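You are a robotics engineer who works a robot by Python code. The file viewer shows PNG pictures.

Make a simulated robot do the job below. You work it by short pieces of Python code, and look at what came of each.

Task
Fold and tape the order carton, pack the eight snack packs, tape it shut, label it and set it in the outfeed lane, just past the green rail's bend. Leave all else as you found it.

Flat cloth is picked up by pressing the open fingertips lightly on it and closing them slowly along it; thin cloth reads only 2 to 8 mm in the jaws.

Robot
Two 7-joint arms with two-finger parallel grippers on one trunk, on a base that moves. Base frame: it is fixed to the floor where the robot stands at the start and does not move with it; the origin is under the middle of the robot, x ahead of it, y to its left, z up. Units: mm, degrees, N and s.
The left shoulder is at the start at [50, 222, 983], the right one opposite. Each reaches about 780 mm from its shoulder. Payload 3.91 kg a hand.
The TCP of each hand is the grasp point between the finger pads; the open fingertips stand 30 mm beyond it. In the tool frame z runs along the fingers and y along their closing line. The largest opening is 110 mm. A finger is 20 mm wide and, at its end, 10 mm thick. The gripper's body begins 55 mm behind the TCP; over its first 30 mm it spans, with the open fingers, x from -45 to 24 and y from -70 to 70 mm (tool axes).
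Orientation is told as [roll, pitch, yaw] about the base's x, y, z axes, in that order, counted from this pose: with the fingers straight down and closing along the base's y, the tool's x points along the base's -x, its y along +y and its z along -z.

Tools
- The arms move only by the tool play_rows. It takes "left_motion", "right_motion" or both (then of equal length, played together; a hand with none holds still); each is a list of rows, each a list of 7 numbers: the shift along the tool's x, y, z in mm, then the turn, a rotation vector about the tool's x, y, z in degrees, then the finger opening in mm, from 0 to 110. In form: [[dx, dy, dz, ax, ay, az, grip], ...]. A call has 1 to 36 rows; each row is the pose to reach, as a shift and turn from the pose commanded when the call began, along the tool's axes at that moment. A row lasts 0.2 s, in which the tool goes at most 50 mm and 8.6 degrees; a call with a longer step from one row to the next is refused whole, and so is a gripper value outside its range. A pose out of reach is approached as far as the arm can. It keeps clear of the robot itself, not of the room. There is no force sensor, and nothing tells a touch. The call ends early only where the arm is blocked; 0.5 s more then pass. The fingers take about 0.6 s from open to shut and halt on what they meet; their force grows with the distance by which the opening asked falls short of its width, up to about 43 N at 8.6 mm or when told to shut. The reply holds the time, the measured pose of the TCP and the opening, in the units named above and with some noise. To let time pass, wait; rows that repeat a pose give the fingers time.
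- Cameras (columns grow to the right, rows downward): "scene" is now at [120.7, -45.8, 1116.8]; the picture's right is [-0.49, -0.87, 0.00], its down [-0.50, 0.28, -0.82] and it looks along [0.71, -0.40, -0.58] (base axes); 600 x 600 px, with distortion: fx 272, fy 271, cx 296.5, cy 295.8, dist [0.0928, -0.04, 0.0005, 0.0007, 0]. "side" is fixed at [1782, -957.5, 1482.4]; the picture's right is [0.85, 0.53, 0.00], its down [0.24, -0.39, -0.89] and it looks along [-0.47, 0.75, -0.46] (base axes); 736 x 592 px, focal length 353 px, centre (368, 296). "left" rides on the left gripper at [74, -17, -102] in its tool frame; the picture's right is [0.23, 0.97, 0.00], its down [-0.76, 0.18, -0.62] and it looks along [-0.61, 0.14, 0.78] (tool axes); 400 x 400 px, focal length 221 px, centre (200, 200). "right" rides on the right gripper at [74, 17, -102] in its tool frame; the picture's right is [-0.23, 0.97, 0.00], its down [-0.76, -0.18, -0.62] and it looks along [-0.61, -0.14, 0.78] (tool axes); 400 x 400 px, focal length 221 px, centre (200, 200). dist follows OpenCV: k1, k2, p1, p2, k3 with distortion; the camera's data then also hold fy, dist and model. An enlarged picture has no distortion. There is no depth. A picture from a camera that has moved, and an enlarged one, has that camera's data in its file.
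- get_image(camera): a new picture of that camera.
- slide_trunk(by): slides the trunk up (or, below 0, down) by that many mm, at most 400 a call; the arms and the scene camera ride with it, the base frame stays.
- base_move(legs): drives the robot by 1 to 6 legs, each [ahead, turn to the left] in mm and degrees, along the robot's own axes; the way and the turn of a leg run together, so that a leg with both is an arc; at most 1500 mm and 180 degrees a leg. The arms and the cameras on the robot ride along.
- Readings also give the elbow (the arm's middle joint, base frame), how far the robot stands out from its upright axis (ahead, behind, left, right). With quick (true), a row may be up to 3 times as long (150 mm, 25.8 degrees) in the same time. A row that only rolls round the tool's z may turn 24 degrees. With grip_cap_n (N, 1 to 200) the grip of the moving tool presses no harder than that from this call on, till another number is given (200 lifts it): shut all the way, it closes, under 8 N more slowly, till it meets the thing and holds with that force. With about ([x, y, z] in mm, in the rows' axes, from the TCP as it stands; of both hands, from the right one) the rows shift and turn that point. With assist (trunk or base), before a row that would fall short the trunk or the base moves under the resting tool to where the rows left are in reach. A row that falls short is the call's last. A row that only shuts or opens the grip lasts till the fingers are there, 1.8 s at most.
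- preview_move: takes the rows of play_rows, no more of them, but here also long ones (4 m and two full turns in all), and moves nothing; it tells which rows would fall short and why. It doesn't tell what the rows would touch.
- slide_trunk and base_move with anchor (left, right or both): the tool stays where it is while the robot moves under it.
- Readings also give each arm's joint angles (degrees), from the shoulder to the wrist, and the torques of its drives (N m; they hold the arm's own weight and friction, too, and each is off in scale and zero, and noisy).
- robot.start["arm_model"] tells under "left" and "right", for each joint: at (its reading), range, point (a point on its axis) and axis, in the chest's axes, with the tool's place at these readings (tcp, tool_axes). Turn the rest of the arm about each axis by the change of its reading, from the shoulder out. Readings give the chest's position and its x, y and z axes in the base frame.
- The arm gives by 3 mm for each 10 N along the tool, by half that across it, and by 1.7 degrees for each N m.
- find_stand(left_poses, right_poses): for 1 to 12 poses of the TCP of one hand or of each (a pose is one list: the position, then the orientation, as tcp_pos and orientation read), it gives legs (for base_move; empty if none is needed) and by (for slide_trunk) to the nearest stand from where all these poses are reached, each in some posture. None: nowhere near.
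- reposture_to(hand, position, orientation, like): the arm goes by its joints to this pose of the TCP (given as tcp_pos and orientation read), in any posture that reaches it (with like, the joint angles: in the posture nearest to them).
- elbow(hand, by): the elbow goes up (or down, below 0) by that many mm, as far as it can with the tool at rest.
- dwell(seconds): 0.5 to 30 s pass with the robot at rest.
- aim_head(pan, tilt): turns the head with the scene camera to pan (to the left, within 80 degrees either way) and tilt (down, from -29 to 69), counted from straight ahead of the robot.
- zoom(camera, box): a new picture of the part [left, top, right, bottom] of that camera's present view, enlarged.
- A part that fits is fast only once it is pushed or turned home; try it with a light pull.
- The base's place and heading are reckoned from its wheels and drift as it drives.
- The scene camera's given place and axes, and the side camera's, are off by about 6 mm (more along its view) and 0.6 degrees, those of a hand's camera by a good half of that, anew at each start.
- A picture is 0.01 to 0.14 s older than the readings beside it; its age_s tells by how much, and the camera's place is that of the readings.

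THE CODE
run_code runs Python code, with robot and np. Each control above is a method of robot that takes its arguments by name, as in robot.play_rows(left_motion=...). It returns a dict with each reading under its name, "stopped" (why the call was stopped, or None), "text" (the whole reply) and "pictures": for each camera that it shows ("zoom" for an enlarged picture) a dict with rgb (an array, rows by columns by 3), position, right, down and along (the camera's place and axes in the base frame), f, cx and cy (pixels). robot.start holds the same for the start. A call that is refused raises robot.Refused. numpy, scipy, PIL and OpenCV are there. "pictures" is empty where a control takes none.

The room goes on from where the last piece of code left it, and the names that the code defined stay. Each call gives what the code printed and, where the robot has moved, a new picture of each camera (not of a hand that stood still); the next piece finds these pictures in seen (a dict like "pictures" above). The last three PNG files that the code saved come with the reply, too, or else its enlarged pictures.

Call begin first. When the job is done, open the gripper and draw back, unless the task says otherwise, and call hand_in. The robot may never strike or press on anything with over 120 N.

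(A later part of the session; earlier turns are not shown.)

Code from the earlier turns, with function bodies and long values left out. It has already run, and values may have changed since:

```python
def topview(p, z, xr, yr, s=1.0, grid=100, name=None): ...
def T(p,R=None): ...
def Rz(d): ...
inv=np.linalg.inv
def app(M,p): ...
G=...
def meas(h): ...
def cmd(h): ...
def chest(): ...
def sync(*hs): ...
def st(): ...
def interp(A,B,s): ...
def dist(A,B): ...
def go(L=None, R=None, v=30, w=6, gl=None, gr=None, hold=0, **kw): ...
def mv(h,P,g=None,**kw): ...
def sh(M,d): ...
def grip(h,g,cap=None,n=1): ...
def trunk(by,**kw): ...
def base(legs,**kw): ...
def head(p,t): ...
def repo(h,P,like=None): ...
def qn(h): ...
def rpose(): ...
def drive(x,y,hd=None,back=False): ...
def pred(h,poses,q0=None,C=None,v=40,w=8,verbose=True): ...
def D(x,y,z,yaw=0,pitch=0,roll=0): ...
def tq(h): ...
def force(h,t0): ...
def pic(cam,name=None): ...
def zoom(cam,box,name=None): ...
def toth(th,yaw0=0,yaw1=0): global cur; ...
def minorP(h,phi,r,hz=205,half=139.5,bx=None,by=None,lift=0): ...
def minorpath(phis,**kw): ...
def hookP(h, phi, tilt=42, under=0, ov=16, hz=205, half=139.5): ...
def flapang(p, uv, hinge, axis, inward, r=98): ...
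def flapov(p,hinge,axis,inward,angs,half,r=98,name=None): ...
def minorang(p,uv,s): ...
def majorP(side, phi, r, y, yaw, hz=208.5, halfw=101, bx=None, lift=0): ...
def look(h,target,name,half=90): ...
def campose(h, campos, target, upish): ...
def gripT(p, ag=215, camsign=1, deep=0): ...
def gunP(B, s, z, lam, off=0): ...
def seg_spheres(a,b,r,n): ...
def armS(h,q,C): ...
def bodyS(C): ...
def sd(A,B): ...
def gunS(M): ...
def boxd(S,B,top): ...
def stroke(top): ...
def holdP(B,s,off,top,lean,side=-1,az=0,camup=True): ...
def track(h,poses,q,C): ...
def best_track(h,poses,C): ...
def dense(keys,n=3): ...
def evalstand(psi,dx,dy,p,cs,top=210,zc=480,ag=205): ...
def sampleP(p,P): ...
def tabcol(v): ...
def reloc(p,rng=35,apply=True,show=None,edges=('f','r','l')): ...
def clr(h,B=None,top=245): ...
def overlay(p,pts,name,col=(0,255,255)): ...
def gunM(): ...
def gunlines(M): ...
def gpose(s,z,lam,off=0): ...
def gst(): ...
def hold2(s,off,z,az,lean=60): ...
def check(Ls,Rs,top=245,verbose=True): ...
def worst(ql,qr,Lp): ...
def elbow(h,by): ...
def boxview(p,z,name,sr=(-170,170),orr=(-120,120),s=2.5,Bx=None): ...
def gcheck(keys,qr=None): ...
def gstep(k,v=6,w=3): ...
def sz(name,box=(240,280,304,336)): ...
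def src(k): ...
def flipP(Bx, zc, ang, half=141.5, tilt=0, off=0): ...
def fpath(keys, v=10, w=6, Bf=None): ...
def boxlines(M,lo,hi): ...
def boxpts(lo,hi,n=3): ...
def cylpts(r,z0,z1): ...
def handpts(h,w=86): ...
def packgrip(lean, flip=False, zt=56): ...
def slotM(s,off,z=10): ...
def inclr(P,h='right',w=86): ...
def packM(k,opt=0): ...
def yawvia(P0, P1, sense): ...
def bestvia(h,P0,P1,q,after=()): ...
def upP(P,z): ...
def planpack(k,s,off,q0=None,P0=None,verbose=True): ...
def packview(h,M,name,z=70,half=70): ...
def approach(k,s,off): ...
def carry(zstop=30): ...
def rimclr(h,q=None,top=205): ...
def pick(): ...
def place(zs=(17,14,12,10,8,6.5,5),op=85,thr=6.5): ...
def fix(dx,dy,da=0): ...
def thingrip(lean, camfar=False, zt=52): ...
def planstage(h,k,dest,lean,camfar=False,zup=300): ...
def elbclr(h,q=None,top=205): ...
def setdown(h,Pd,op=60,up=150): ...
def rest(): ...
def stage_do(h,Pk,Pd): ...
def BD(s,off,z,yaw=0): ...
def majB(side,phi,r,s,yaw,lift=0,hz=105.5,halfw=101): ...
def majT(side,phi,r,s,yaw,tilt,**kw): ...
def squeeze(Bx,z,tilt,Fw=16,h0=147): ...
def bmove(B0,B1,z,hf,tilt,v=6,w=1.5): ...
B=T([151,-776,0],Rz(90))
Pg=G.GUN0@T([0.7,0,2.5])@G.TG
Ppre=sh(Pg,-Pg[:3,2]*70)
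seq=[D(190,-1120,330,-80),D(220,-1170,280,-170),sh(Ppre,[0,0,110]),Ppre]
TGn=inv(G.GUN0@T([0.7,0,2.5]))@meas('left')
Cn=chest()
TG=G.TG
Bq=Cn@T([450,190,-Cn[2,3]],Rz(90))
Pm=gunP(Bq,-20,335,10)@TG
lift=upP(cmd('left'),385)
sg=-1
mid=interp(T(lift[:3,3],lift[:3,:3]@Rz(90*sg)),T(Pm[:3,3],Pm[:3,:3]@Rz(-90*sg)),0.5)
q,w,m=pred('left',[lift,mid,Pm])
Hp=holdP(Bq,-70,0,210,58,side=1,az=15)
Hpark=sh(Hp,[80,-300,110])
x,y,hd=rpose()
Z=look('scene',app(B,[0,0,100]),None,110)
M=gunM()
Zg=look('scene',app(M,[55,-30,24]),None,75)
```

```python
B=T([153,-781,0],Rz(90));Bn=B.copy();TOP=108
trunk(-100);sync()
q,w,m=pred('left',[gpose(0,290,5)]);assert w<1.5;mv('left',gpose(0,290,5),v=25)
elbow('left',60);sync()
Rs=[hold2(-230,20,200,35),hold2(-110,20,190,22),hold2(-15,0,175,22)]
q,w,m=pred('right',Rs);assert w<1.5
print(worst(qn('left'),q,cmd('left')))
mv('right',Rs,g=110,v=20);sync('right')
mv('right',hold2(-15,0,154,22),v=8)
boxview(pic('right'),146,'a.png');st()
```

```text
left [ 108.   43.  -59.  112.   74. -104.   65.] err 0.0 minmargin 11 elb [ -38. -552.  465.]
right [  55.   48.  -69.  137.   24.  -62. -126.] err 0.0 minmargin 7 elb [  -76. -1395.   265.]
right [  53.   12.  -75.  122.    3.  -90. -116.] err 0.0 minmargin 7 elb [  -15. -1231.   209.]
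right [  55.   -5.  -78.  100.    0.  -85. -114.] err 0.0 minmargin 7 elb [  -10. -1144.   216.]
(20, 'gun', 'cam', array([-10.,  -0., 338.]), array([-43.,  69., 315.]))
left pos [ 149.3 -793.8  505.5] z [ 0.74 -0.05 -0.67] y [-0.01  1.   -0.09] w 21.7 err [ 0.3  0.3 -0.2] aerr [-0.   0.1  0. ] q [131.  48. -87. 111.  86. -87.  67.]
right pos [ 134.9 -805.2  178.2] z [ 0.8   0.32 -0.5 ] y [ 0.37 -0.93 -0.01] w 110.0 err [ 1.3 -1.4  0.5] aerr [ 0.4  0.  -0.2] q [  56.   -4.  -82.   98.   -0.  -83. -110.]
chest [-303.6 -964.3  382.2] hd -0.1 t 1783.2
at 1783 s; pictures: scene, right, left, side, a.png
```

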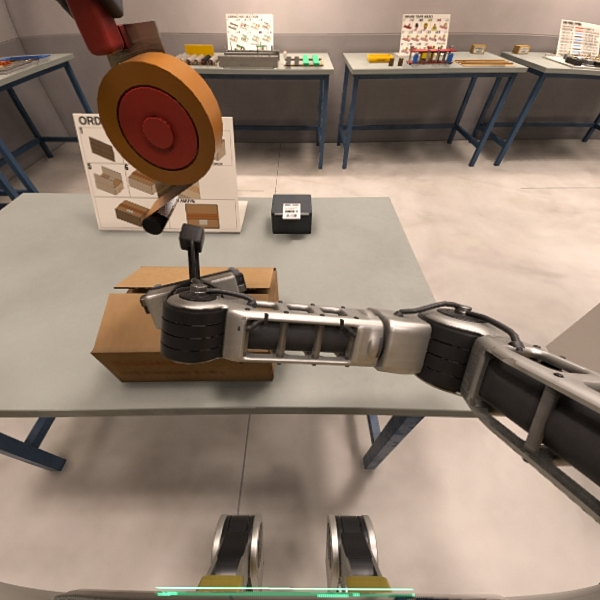

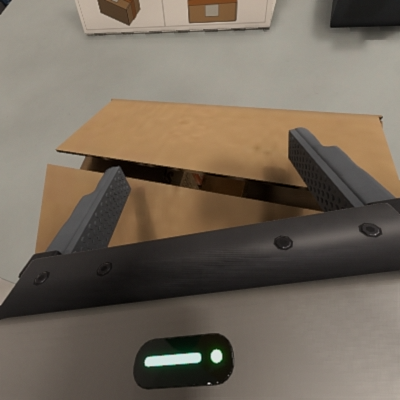

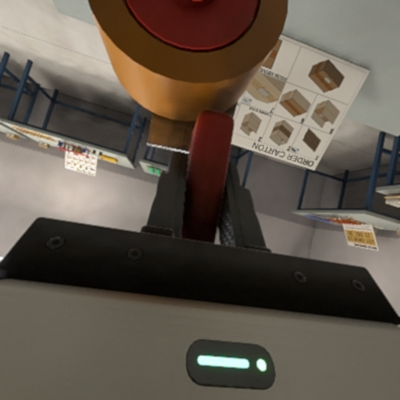

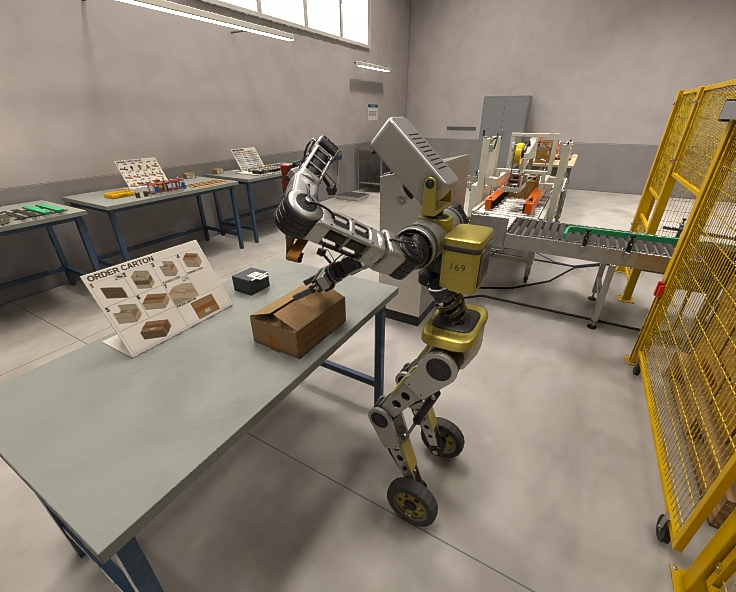

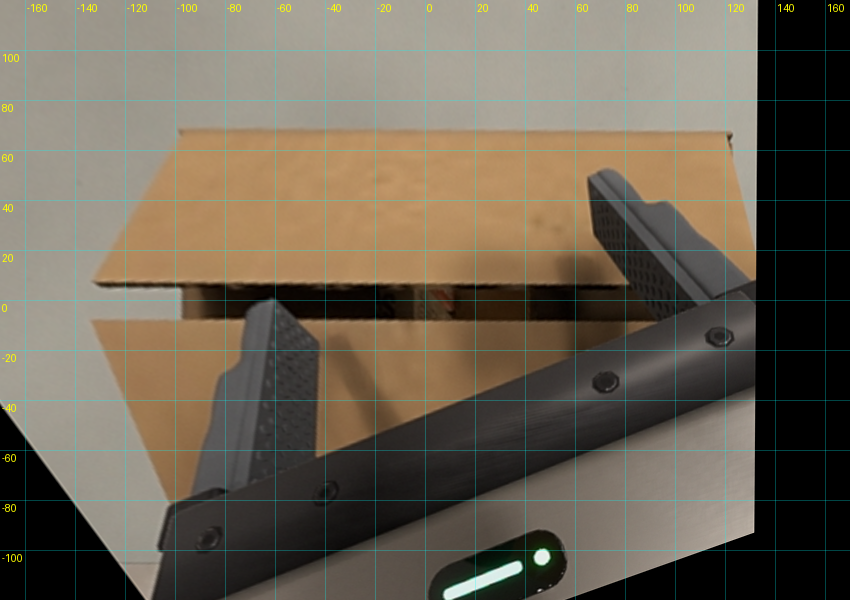

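```python
tr=tq('right')
mv('right',[hold2(-15,0,140,22),hold2(-15,0,126,18),hold2(-15,0,114,16)],v=3,w=1);print(force('right',tr))
elbow('right',-70);t1=tq('right')
for i in range(12):
    mv('right',sh(cmd('right'),[0,0,-1.5]),v=4);F=force('right',t1);print(F.round(1),meas('right')[2,3].round(1))
    if F[2]<-10: break
print(app(inv(G.W),G.r['right_elbow']));st()
boxview(pic('right'),108,'b.png')
gcheck([(-70,300,0),(-150,250,-10),(-182,180,-20),(-180,110,-28),(-168,50,-30),(-150,50,-30),(-150,105,-30),(-135,120,-21),(-105,120,-12)])
```

```text
[-0.8  -1.2  -3.92]
[-2.9 -3.5  0. ] 138.8
[-1.  -2.3 -0.8] 137.8
[-1.3 -1.4 -1.5] 135.2
[-2.2 -2.6 -1.2] 133.9
[-0.3 -0.2 -3.3] 133.4
[-2.7 -3.  -4.5] 132.7
[-1.  -2.  -6.8] 132.6
[-2.9 -2.9 -8. ] 132.5
[ -1.5  -1.2 -10.9] 132.1
[  -93.61 -1116.5    142.1 ]
left pos [ 148.6 -793.9  505.2] z [ 0.74 -0.05 -0.67] y [-0.01  1.   -0.09] w 21.7 err [-0.4  0.2 -0.5] aerr [ 0.1  0.  -0. ] q [131.  48. -87. 111.  86. -87.  67.]
right pos [ 132.8 -802.2  132.1] z [ 0.84  0.25 -0.49] y [ 0.28 -0.96 -0.  ] w 110.0 err [-0.  -0.4  7.9] aerr [ 0.3 -0.8  0.3] q [  32.  -10.  -69.   91.  -24.  -77. -122.]
chest [-304.8 -965.1  382.6] hd -0.1 t 1791.4
(-70, 300, 0) err 0 m 25 (39, 'gun', 'cam', array([-70.,  13., 300.]), array([-36.,  73., 248.])) body 71 [134.  30. -89. 104.  86. -90.  74.]
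(-150, 250, -10) err 0 m 24 (81, 'gun', 'body+', array([-150.,   13.,  250.]), array([-79.,  86., 165.])) body 74 [132.   5. -96.  94.  83. -91.  82.]
(-182, 180, -20) err 0 m 10 (75, 'gun', 'body+', array([-182.,   13.,  180.]), array([-79.,  86., 165.])) body 109 [ 125.  -13. -103.   84.   79.  -93.   84.]
(-180, 110, -28) err 0 m 2 (84, 'gun', 'body+', array([-180.,   13.,  110.]), array([-79.,  86., 165.])) body 165 [ 107.  -21. -103.   77.   63. -102.   82.]
(-168, 50, -30) err 0 m 1 (49, 'cam', 'fore1', array([-310.,  131.,  229.]), array([-281.,  235.,  158.])) body 183 [  97.  -22. -107.   76.   54. -103.   84.]
(-150, 50, -30) err 0 m 3 (44, 'cam', 'fore2', array([-292.,  131.,  229.]), array([-227.,  221.,  175.])) body 179 [ 102.  -20. -112.   81.   61.  -99.   88.]
(-150, 105, -30) err 0 m 3 (66, 'gun', 'body+', array([-150.,   13.,  105.]), array([-79.,  86., 165.])) body 158 [ 113.  -19. -110.   82.   70.  -97.   86.]
(-135, 120, -21) err 0 m 7 (51, 'gun', 'body+', array([-135.,   13.,  120.]), array([-79.,  86., 165.])) body 112 [ 135.  -14. -121.   96.   87.  -74.   96.]
(-105, 120, -12) err 0 m 12 (36, 'gun', 'body+', array([-129.,    0.,  161.]), array([-79.,  86., 165.])) body 90 [ 148.   -5. -130.  111.   88.  -57.  104.]
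at 1791 s; pictures: scene, right, side, b.png
```

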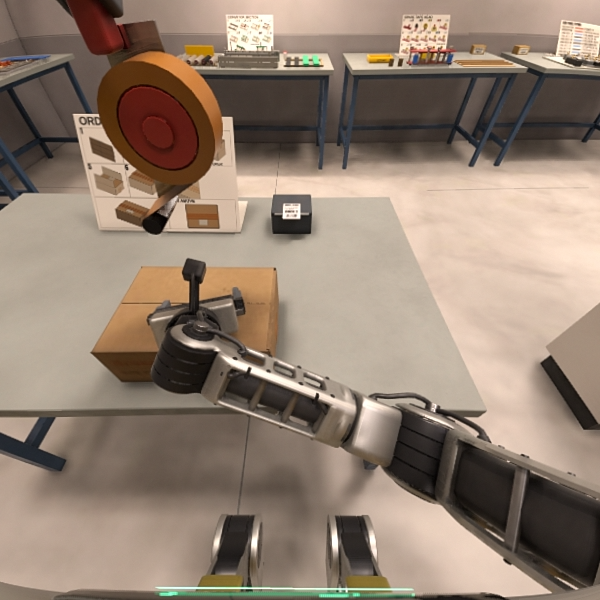

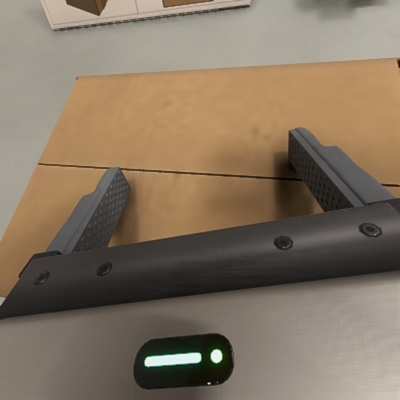

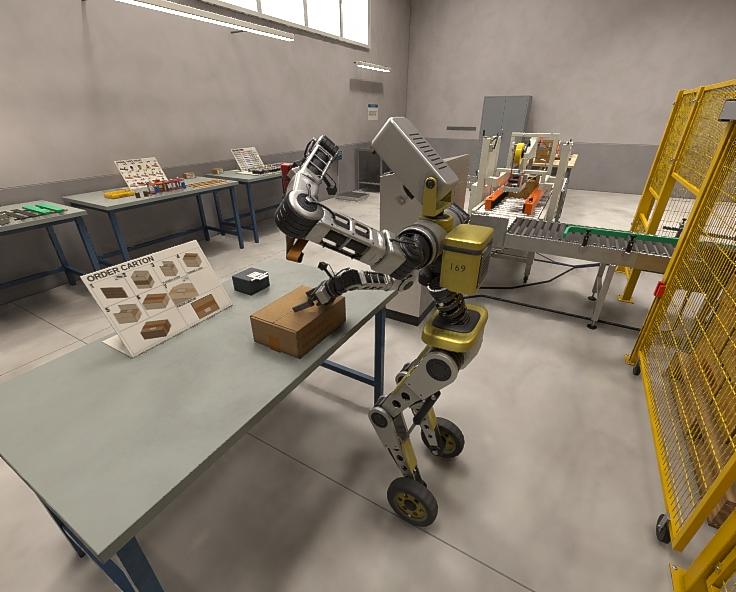

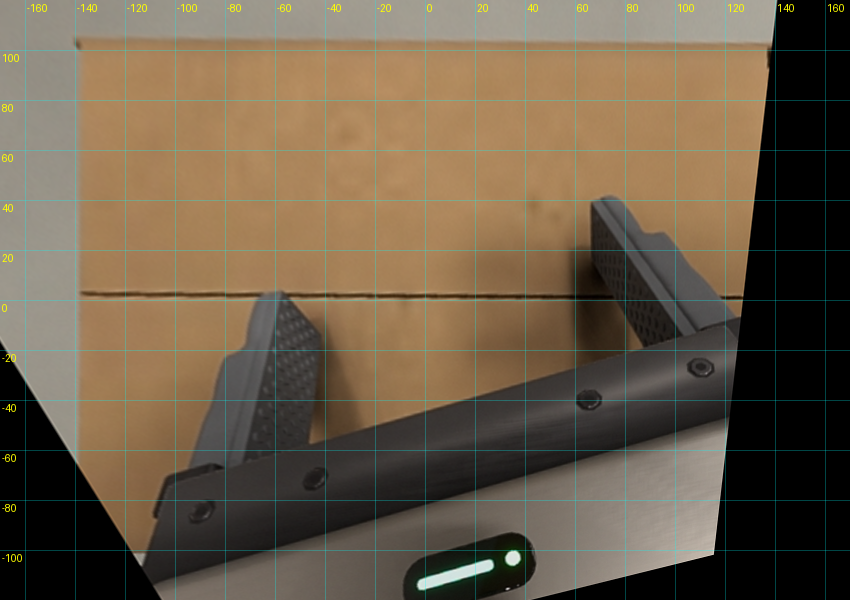

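```python
B=B@T([0.5,-1.3,0],Rz(-0.3));sync('left')
mv('left',[gpose(*k) for k in[(-70,300,0),(-150,250,-10),(-180,180,-19),(-174,110,-26),(-166,52,-29)]],v=20,w=4);gst();print(qn('left').round(0))
head(-40,45);sync('left')
gstep((-162,50,-30));G.t0=tq('left')
for s_ in (-158,-155,-152,-150,-148.5,-147,-145.5,-144):
    gstep((s_,50,-30),v=3)
    if force('left',G.t0)[1]>6.3: break
G.sw=s_
zoom('scene',[40,290,220,470],'z0.png');st()
```

```text
roller s,off,z [-166.3   -0.1   51.7] lam -29.0 c [0.01 1.   0.  ]
[ 106.  -22. -113.   79.   65.  -95.   89.]
roller s,off,z [-161.7   -1.1   49.7] lam -30.0 c [-0.  1. -0.]
  F [12.3 11.4 10.5]
roller s,off,z [-158.8   -1.5   48.9] lam -29.7 c [-0.  1. -0.]
  F [-0.5  1.8  0.8]
roller s,off,z [-158.6   -1.1   47.9] lam -29.3 c [ 0.  1. -0.]
  F [ 0.3  4.2 -0.8]
roller s,off,z [-158.3    0.4   46.9] lam -28.7 c [-0.  1. -0.]
  F [-1.2  6.7  0. ]
left pos [  147.8 -1069.2   216.7] z [ 0.75  0.32 -0.58] y [-0.    0.88  0.48] w 21.7 err [-0.7 -2.6 -0.2] aerr [-1.3 -0.1  0.1] q [ 106.  -21. -114.   82.   64.  -95.   91.]
right pos [ 132.7 -802.3  132.1] z [ 0.84  0.24 -0.49] y [ 0.28 -0.96 -0.  ] w 110.0 err [-0.1 -0.5  7.9] aerr [ 0.3 -0.9  0.2] q [  32.  -11.  -69.   91.  -24.  -77. -123.]
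chest [-304.8 -966.1  379.4] hd -0.1 t 1801.9
at 1802 s; pictures: scene, left, side, z0.png
```

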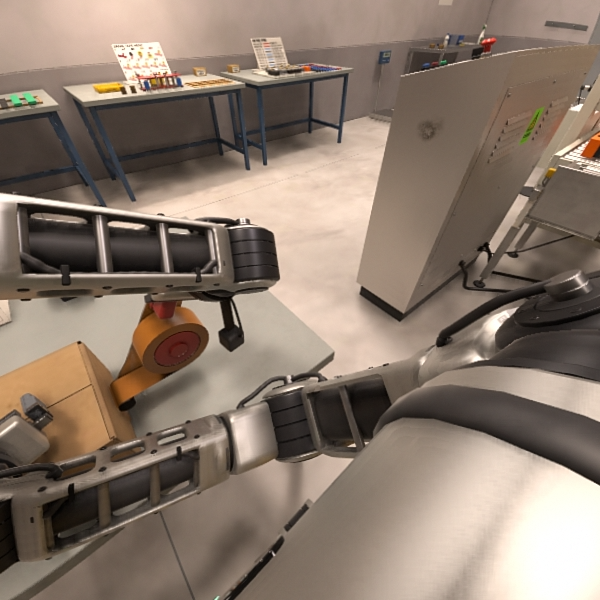

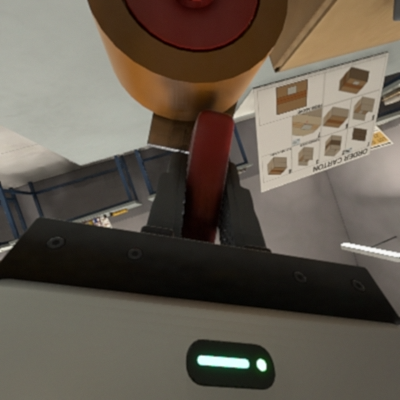

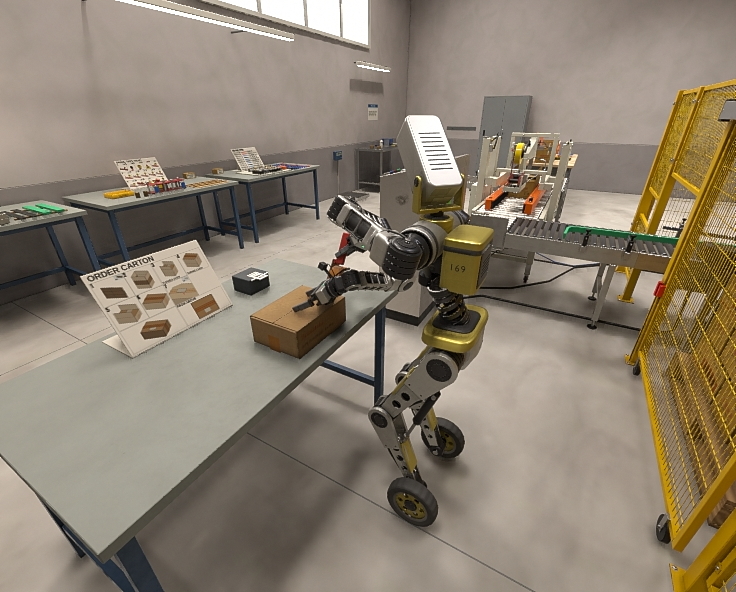

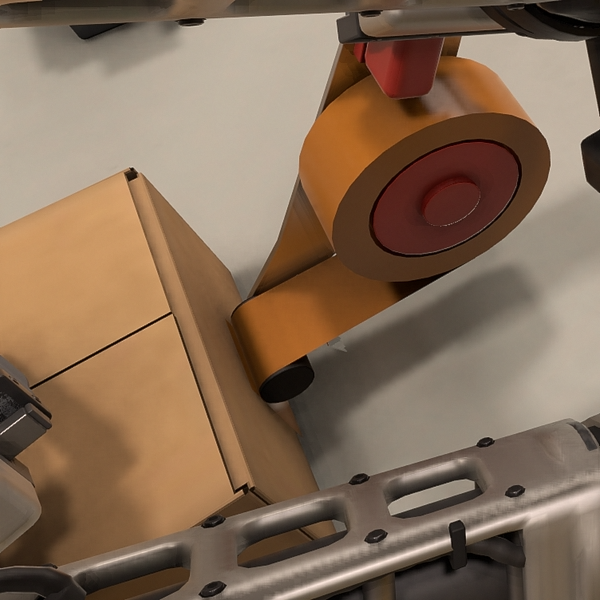

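```python
for z in (56,63,70,76): gstep((-151,z,-30),v=3)
gstep((-168,76,-29.5),v=4)
zoom('scene',[60,330,180,450],'z0.png');
```

```text
roller s,off,z [-158.1   -0.4   51.5] lam -28.5 c [ 0.  1. -0.]
  F [-2.2  7.9  1.4]
roller s,off,z [-158.    -0.7   58.7] lam -28.5 c [ 0.  1. -0.]
  F [-1.4  6.7  1. ]
roller s,off,z [-158.5    0.3   65.4] lam -28.4 c [-0.  1. -0.]
  F [-1.3  7.4  1.2]
roller s,off,z [-158.5   -0.2   70.5] lam -28.4 c [ 0.  1. -0.]
  F [-0.5  7.3  0.4]
roller s,off,z [-166.9   -1.4   75.5] lam -29.8 c [-0.    1.   -0.01]
  F [ 3.  -1.2 -2.3]
at 1807 s; pictures: scene, left, side, z0.png
```

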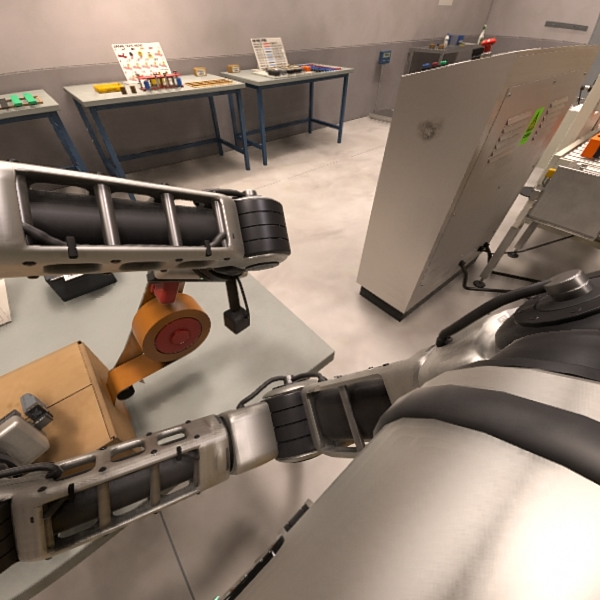

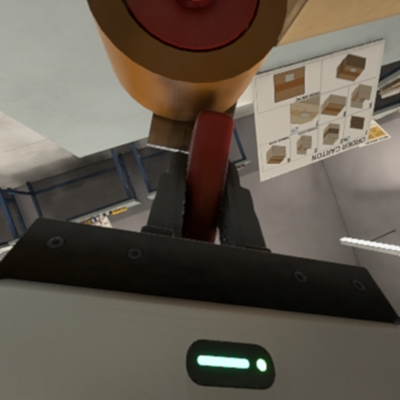

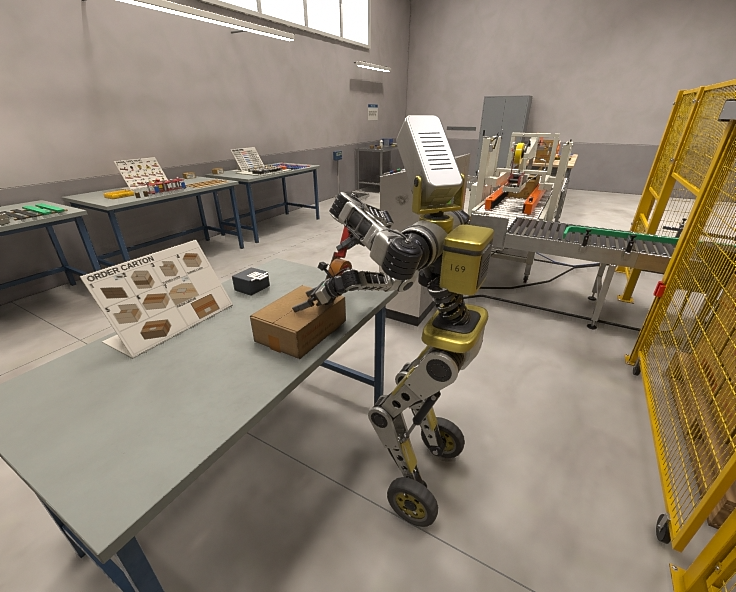

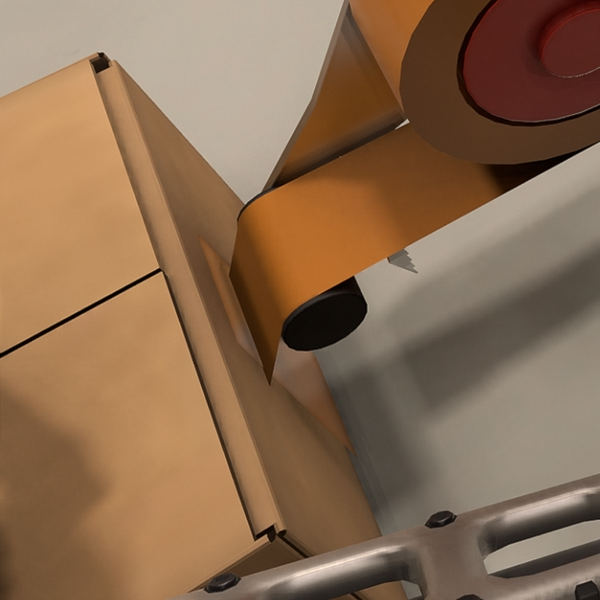

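```python
for k in [(-160,73,-30),(-152,72,-30),(-152,88,-30),(-152,103,-29),(-150.5,110,-27),(-147.5,114.5,-24),(-142,116.5,-21),(-135,116,-18),(-126,115,-15),(-112,114.5,-13)]:
    gstep(k,v=4)
zoom('scene',[10,290,190,470],'z0.png');pic('right','r0.png');st()
```

```text
roller s,off,z [-158.2   -1.1   72.1] lam -30.1 c [-0.  1. -0.]
  F [ 1.1  0.8 -0.5]
roller s,off,z [-157.8   -0.6   68.3] lam -28.7 c [ 0.  1. -0.]
  F [-0.2  6.1 -1.2]
roller s,off,z [-157.7   -0.3   84.8] lam -28.7 c [-0.  1. -0.]
  F [-0.4  6.3  0.4]
roller s,off,z [-159.1   -1.    99.2] lam -27.8 c [ 0.  1. -0.]
  F [-0.9  6.2  0.6]
roller s,off,z [-157.6    0.3  107.7] lam -25.7 c [-0.    1.   -0.01]
  F [ 1.   4.6 -0.7]
roller s,off,z [-149.6    0.5  116.2] lam -24.1 c [-0.  1. -0.]
  F [ 1.3  3.5 -3.5]
roller s,off,z [-148.8    0.2  115.5] lam -19.8 c [-0.  1. -0.]
  F [ 0.9  6.7 -5.4]
roller s,off,z [-148.1   -0.1  115.9] lam -15.6 c [-0.    1.   -0.01]
  F [-2.2 10.8 -8.4]
roller s,off,z [-139.    -0.8  115.5] lam -13.0 c [-0.    1.   -0.01]
  F [-1.2 10.6 -9.4]
roller s,off,z [-133.2   -2.6  117.5] lam -9.4 c [ 0.    1.   -0.02]
  F [ -2.1  14.7 -14.4]
left pos [ 147.6 -980.5  320.8] z [ 0.76  0.11 -0.64] y [-0.    0.99  0.17] w 22.4 err [-1.4 -8.6  7.5] aerr [-3.6 -1.  -0.2] q [ 115.    9. -101.  110.   64.  -91.   97.]
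right pos [ 132.6 -802.5  132.1] z [ 0.84  0.24 -0.48] y [ 0.28 -0.96 -0.  ] w 110.0 err [-0.2 -0.7  7.9] aerr [ 0.4 -1.   0.2] q [  32.  -10.  -69.   91.  -24.  -77. -122.]
chest [-304.8 -966.1  382.9] hd -0.1 t 1819.0
at 1819 s; pictures: scene, left, side, z0.png, r0.png
```

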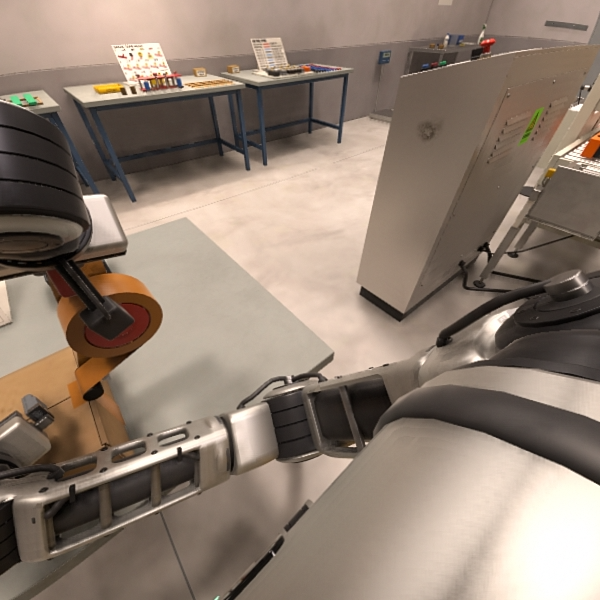

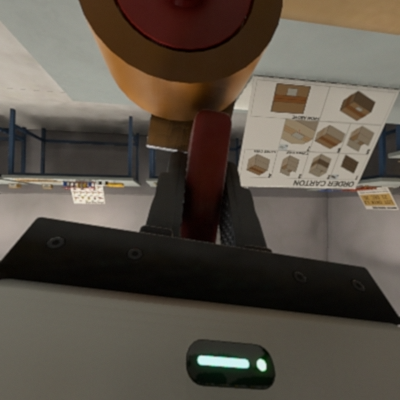

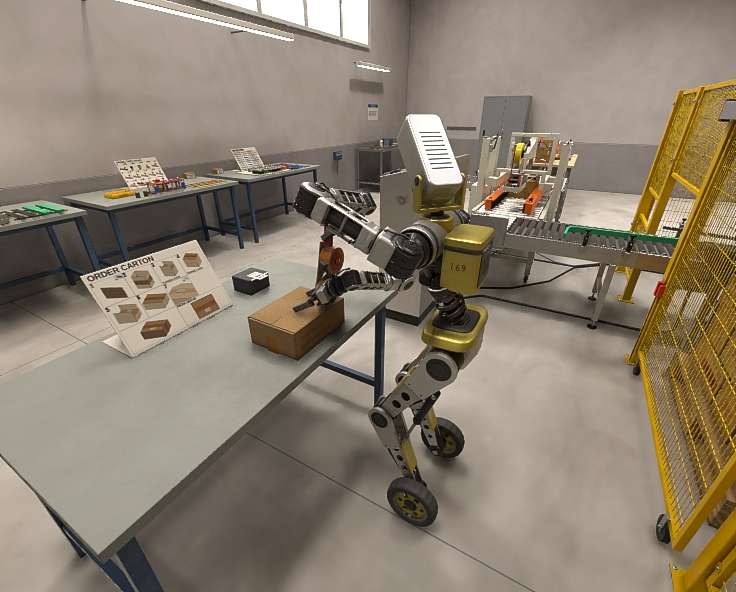

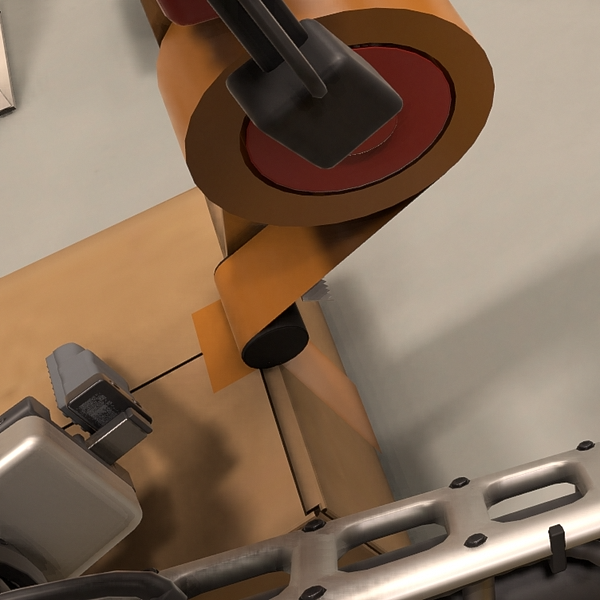

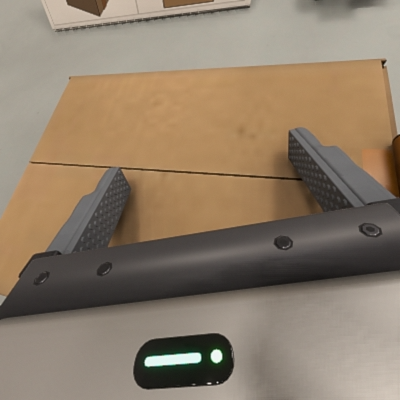

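```python
for k in [(-122,115,-13),(-130,117,-13),(-134,120,-13)]:
    gstep(k,v=3)
zoom('scene',[20,330,140,450],'z0.png');boxview(pic('right'),108,'b.png');pic('left','l0.png');st()
```

```text
roller s,off,z [-133.5   -2.4  118.4] lam -11.2 c [ 0.    1.   -0.02]
  F [ -0.6   7.9 -11.3]
roller s,off,z [-135.8   -1.7  117.2] lam -12.1 c [-0.    1.   -0.01]
  F [-0.8  3.3 -3.7]
roller s,off,z [-135.4    0.4  120.2] lam -13.1 c [-0.01  1.   -0.  ]
  F [ 0.7 -0.6 -1.8]
left pos [ 148.5 -995.6  318.9] z [ 0.75  0.16 -0.65] y [-0.01  0.97  0.23] w 21.8 err [-0.4 -1.7  0.1] aerr [ 0.1 -0.1  0.3] q [ 115.    4. -101.  105.   66.  -94.   95.]
right pos [ 133.1 -801.7  132.2] z [ 0.84  0.24 -0.48] y [ 0.28 -0.96 -0.  ] w 110.0 err [0.3 0.1 8. ] aerr [ 0.4 -1.   0.1] q [  32.  -10.  -69.   91.  -24.  -77. -122.]
chest [-304.6 -965.4  382.8] hd -0.1 t 1821.9
at 1822 s; pictures: scene, left, side, z0.png, b.png, l0.png
```

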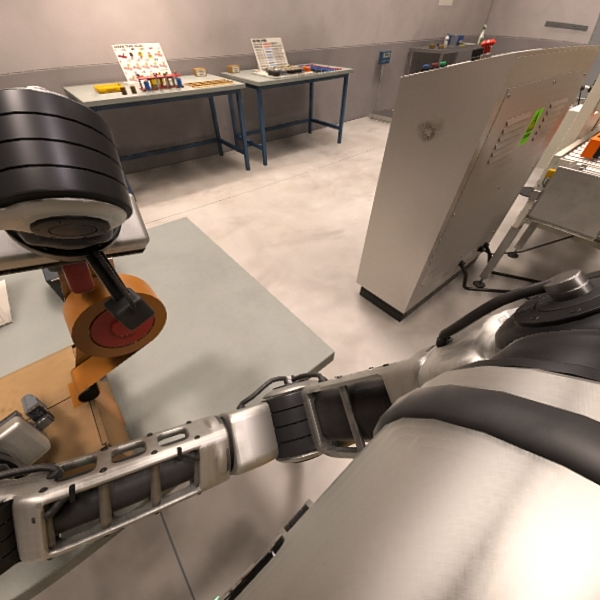

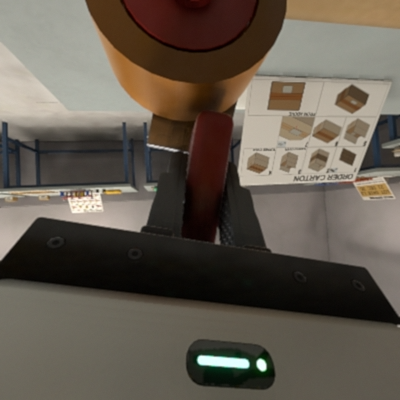

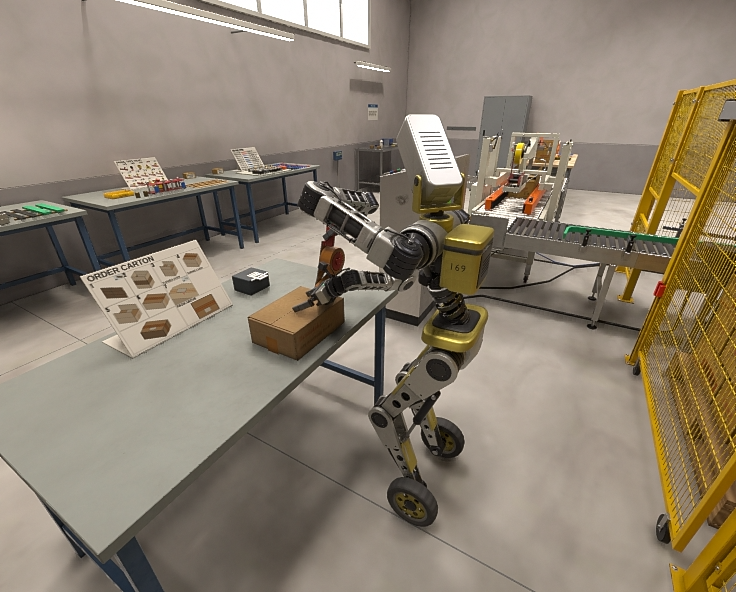

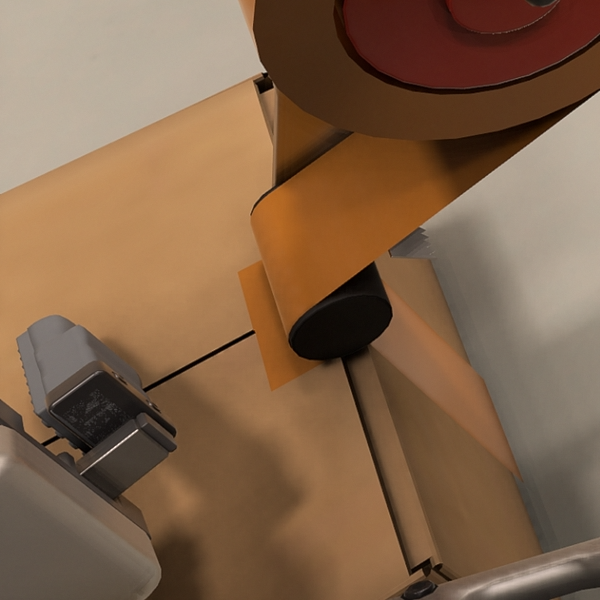

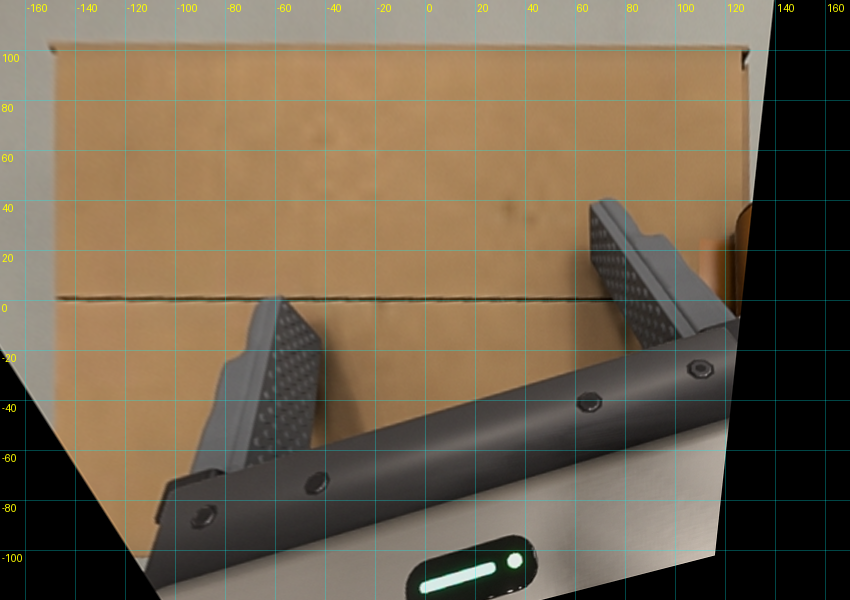

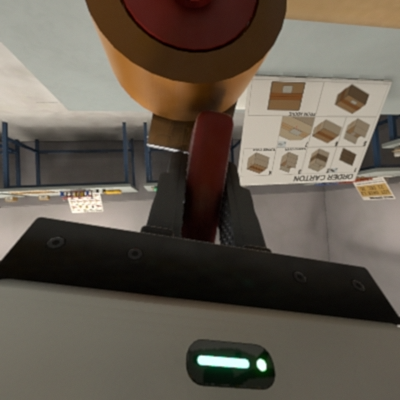

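```python
B=B@T([7.7,-0.5,0])
gstep((-140,122,-13),v=3);gstep((-131,122,-13),v=3);G.t0=tq('left')
for z in (120,118,116.5,115,114):
    gstep((-130,z,-13),v=3)
    if force('left',G.t0)[2]<-6.5: break
G.zt=z
for s_ in(-122,-112): gstep((s_,z,-12.5),v=4)
zoom('scene',[10,320,150,460],'z0.png');
```

```text
roller s,off,z [-138.     0.4  120. ] lam -13.4 c [-0.01  1.   -0.  ]
  F [ 0.6 -2.   1.3]
roller s,off,z [-130.1    1.3  121.8] lam -13.4 c [-0.01  1.    0.  ]
  F [-0.5 -1.7  1.4]
roller s,off,z [-128.6   -0.1  121.6] lam -13.6 c [-0.01  1.   -0.  ]
  F [ 3.9 -0.6 -5.1]
roller s,off,z [-127.3   -0.2  120.8] lam -13.8 c [-0.01  1.   -0.01]
  F [ 0.5 -0.6 -8.4]
roller s,off,z [-119.1   -0.1  120.7] lam -13.5 c [-0.  1. -0.]
  F [ 2.1  0.1 -7.2]
roller s,off,z [-109.7   -0.2  121.8] lam -13.4 c [-0.  1. -0.]
  F [ 0.9  0.1 -6.8]
at 1827 s; pictures: scene, left, side, z0.png
```

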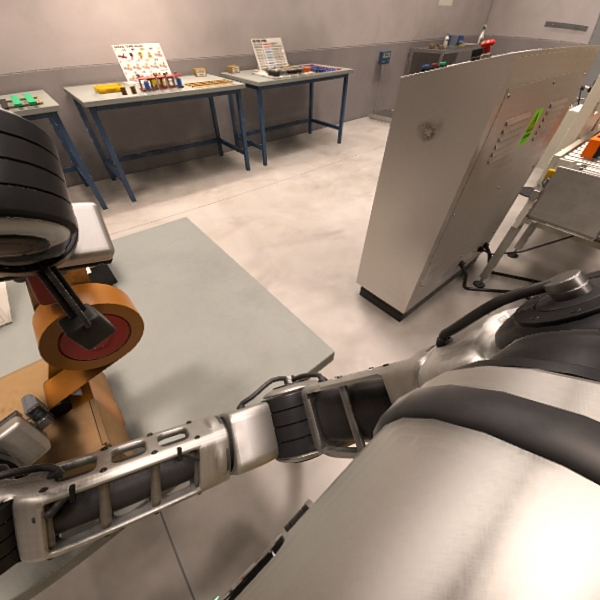

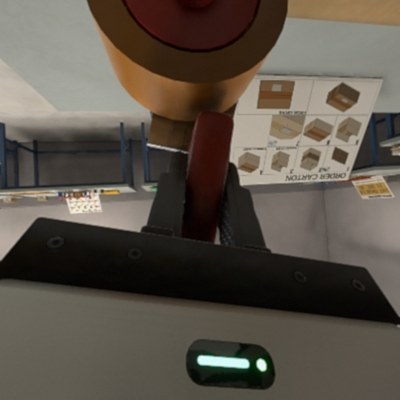

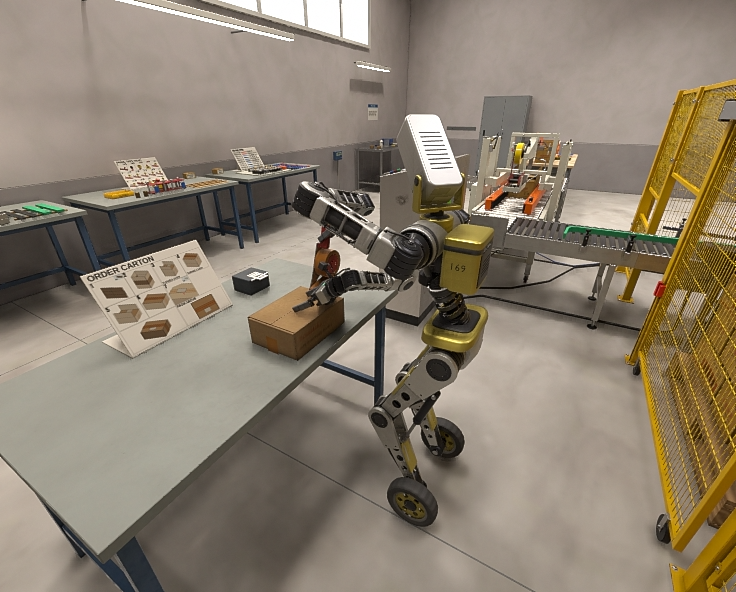

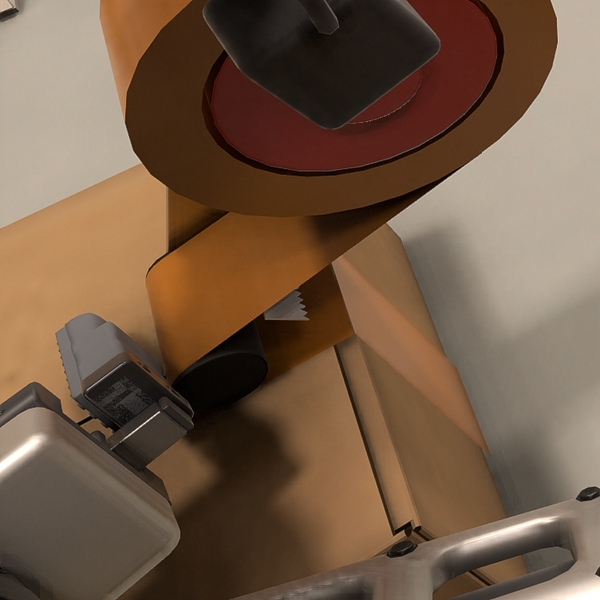

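```python
gstep((-112,116,-12.5),v=3)
mv('right',sh(cmd('right'),[0,0,24]),v=8);sync('right')
P=hold2(-45,68,106,0,62)
mv('right',sh(P,[0,0,18]),v=20,w=5);sync('right')
mv('right',sh(P,[0,0,6]),v=8);G.tr0=tq('right')
for dz in [4,2,0,-2,-3.5,-5]:
    mv('right',sh(P,[0,0,dz]),v=8);print(dz,meas('right')[:3,3].round(1),force('right',G.tr0).round(1))
    if force('right',G.tr0)[2]<-16: break
gst();head(0,48);boxview(pic('right'),108,'b.png');st()
```

```text
roller s,off,z [-109.5   -0.5  121.8] lam -13.4 c [-0.    1.   -0.01]
  F [  3.5  -2.  -13.1]
4 [  64.5 -815.7  131.9] [ 0.2  1.6 -3.3]
2 [  64.6 -815.9  131.8] [ 0.3  1.1 -6.7]
0 [  64.9 -817.2  132.5] [-1.2 -0.5 -9.5]
-2 [  64.9 -817.2  132.3] [  0.6   1.2 -14.5]
-3.5 [  63.1 -816.6  132.7] [  1.6   2.3 -15.6]
-5 [  63.2 -816.5  132.7] [  1.1   2.5 -18.1]
roller s,off,z [-108.    -0.5  120.9] lam -13.9 c [-0.    1.   -0.01]
left pos [ 149.1 -963.2  318.5] z [ 0.75  0.16 -0.64] y [-0.    0.97  0.24] w 21.7 err [-0.4 -0.7  3. ] aerr [ 1.4 -0.3  0.2] q [ 116.   10. -102.  111.   65.  -93.   95.]
right pos [  63.2 -816.4  132.7] z [ 0.89 -0.   -0.45] y [-0. -1. -0.] w 110.0 err [-1.6  0.9  8.8] aerr [ 0.  -1.   0.1] q [  30.  -15.  -81.   92.  -36. -100. -107.]
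chest [-305.  -965.4  382.8] hd -0.1 t 1834.9
at 1835 s; pictures: scene, right, side, b.png
```

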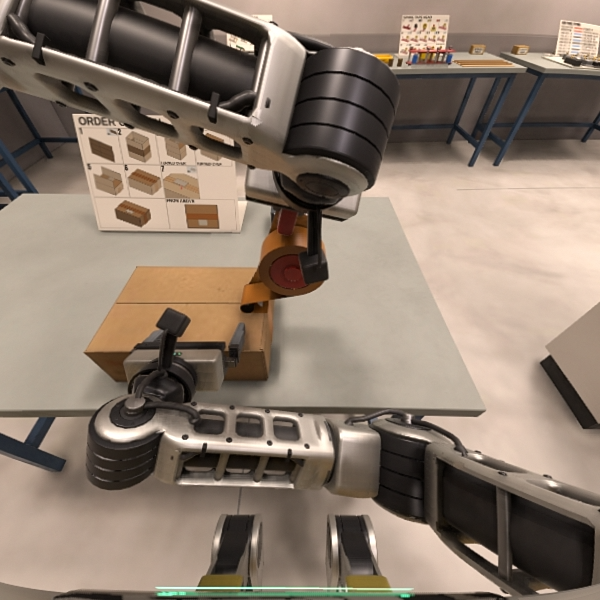

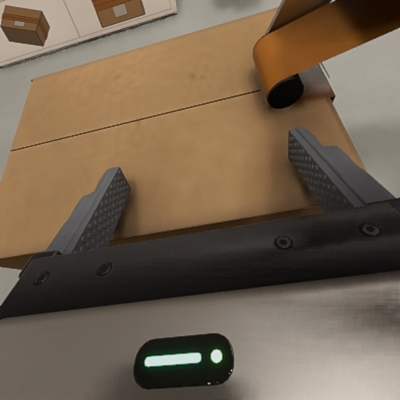

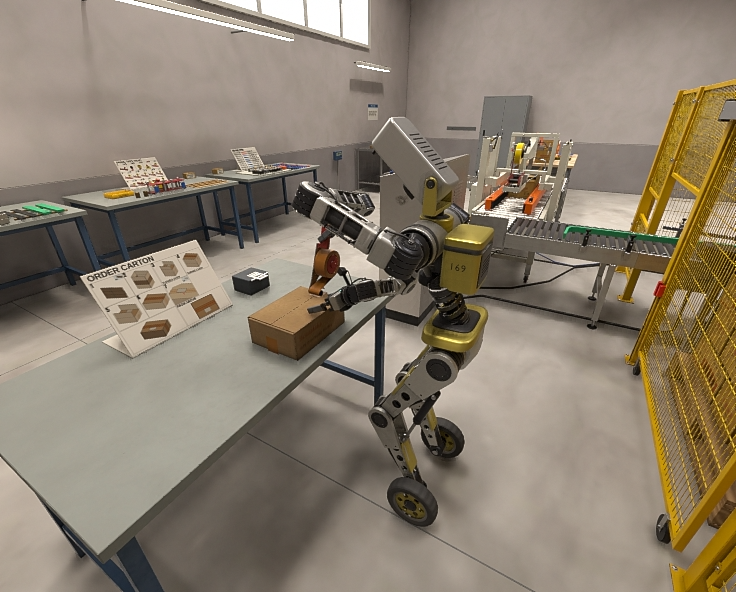

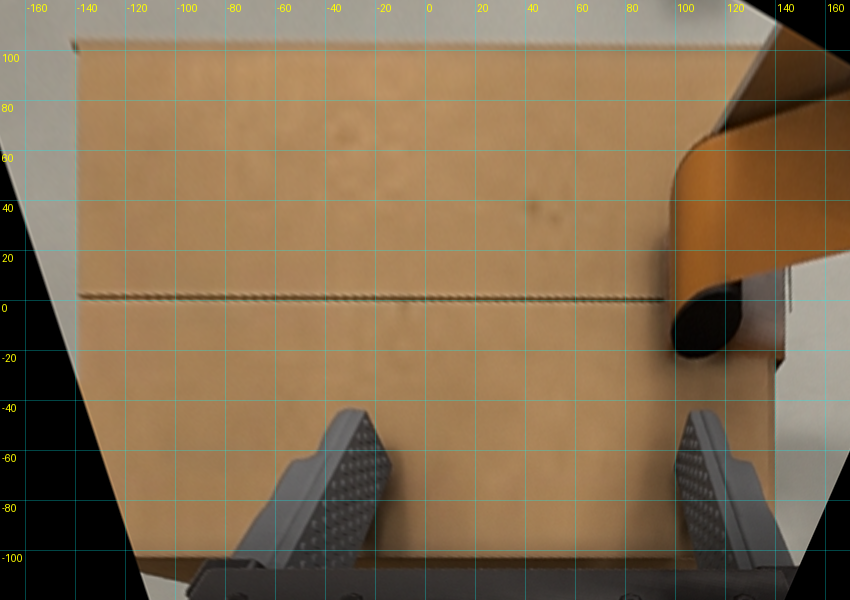

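```python
gstep((-108,117,-12),v=3);G.t0=tq('left')
for k in [(-80,117,-5),(-50,117.3,5),(-20,117,18),(20,115.8,33),(60,114.8,40),(100,114.3,45),(130,113.8,49),(141,113.8,51)]:
    gstep(k,v=8,w=3)
    M=inv(B)@gunM()
    if k[0]-M[0,3]>13: print('lag');break
head(20,48);print(qn('left').round(0))
p=pic('scene');boxview(p,108,'b.png');zoom('scene',[100,180,370,450],'z0.png');
```

```text
roller s,off,z [-103.6   -1.4  120.8] lam -13.1 c [-0.    1.   -0.01]
  F [ 1.9 -1.  -8.1]
roller s,off,z [-78.9   0.3 120.5] lam -5.5 c [-0.    1.   -0.01]
  F [ 0.6 -3.2 -3.4]
roller s,off,z [-50.4  -0.4 122.3] lam 4.8 c [-0.    1.   -0.01]
  F [ 2.9 -5.  -6.3]
roller s,off,z [-22.1   1.7 121.7] lam 18.3 c [-0.    1.   -0.01]
  F [ 8.  -9.1 -9.7]
roller s,off,z [ 14.7   0.5 121. ] lam 34.2 c [-0.    1.   -0.01]
  F [  9.4  -7.2 -10.1]
roller s,off,z [ 54.6   0.6 122.2] lam 41.6 c [-0.01  1.   -0.01]
  F [10.2 -7.4 -9.3]
roller s,off,z [ 95.3   0.1 121.3] lam 46.3 c [-0.01  1.   -0.01]
  F [13.1 -6.6 -9.8]
roller s,off,z [125.3   1.6 120.9] lam 50.4 c [-0.01  1.   -0.  ]
  F [16.1 -6.1 -9.7]
roller s,off,z [136.4   1.3 121.5] lam 52.5 c [-0.    1.   -0.01]
  F [12.6 -6.7 -9.1]
[ 108.   98. -110.   90.  146.  -47.   -8.]
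at 1854 s; pictures: scene, left, side, b.png, z0.png
```

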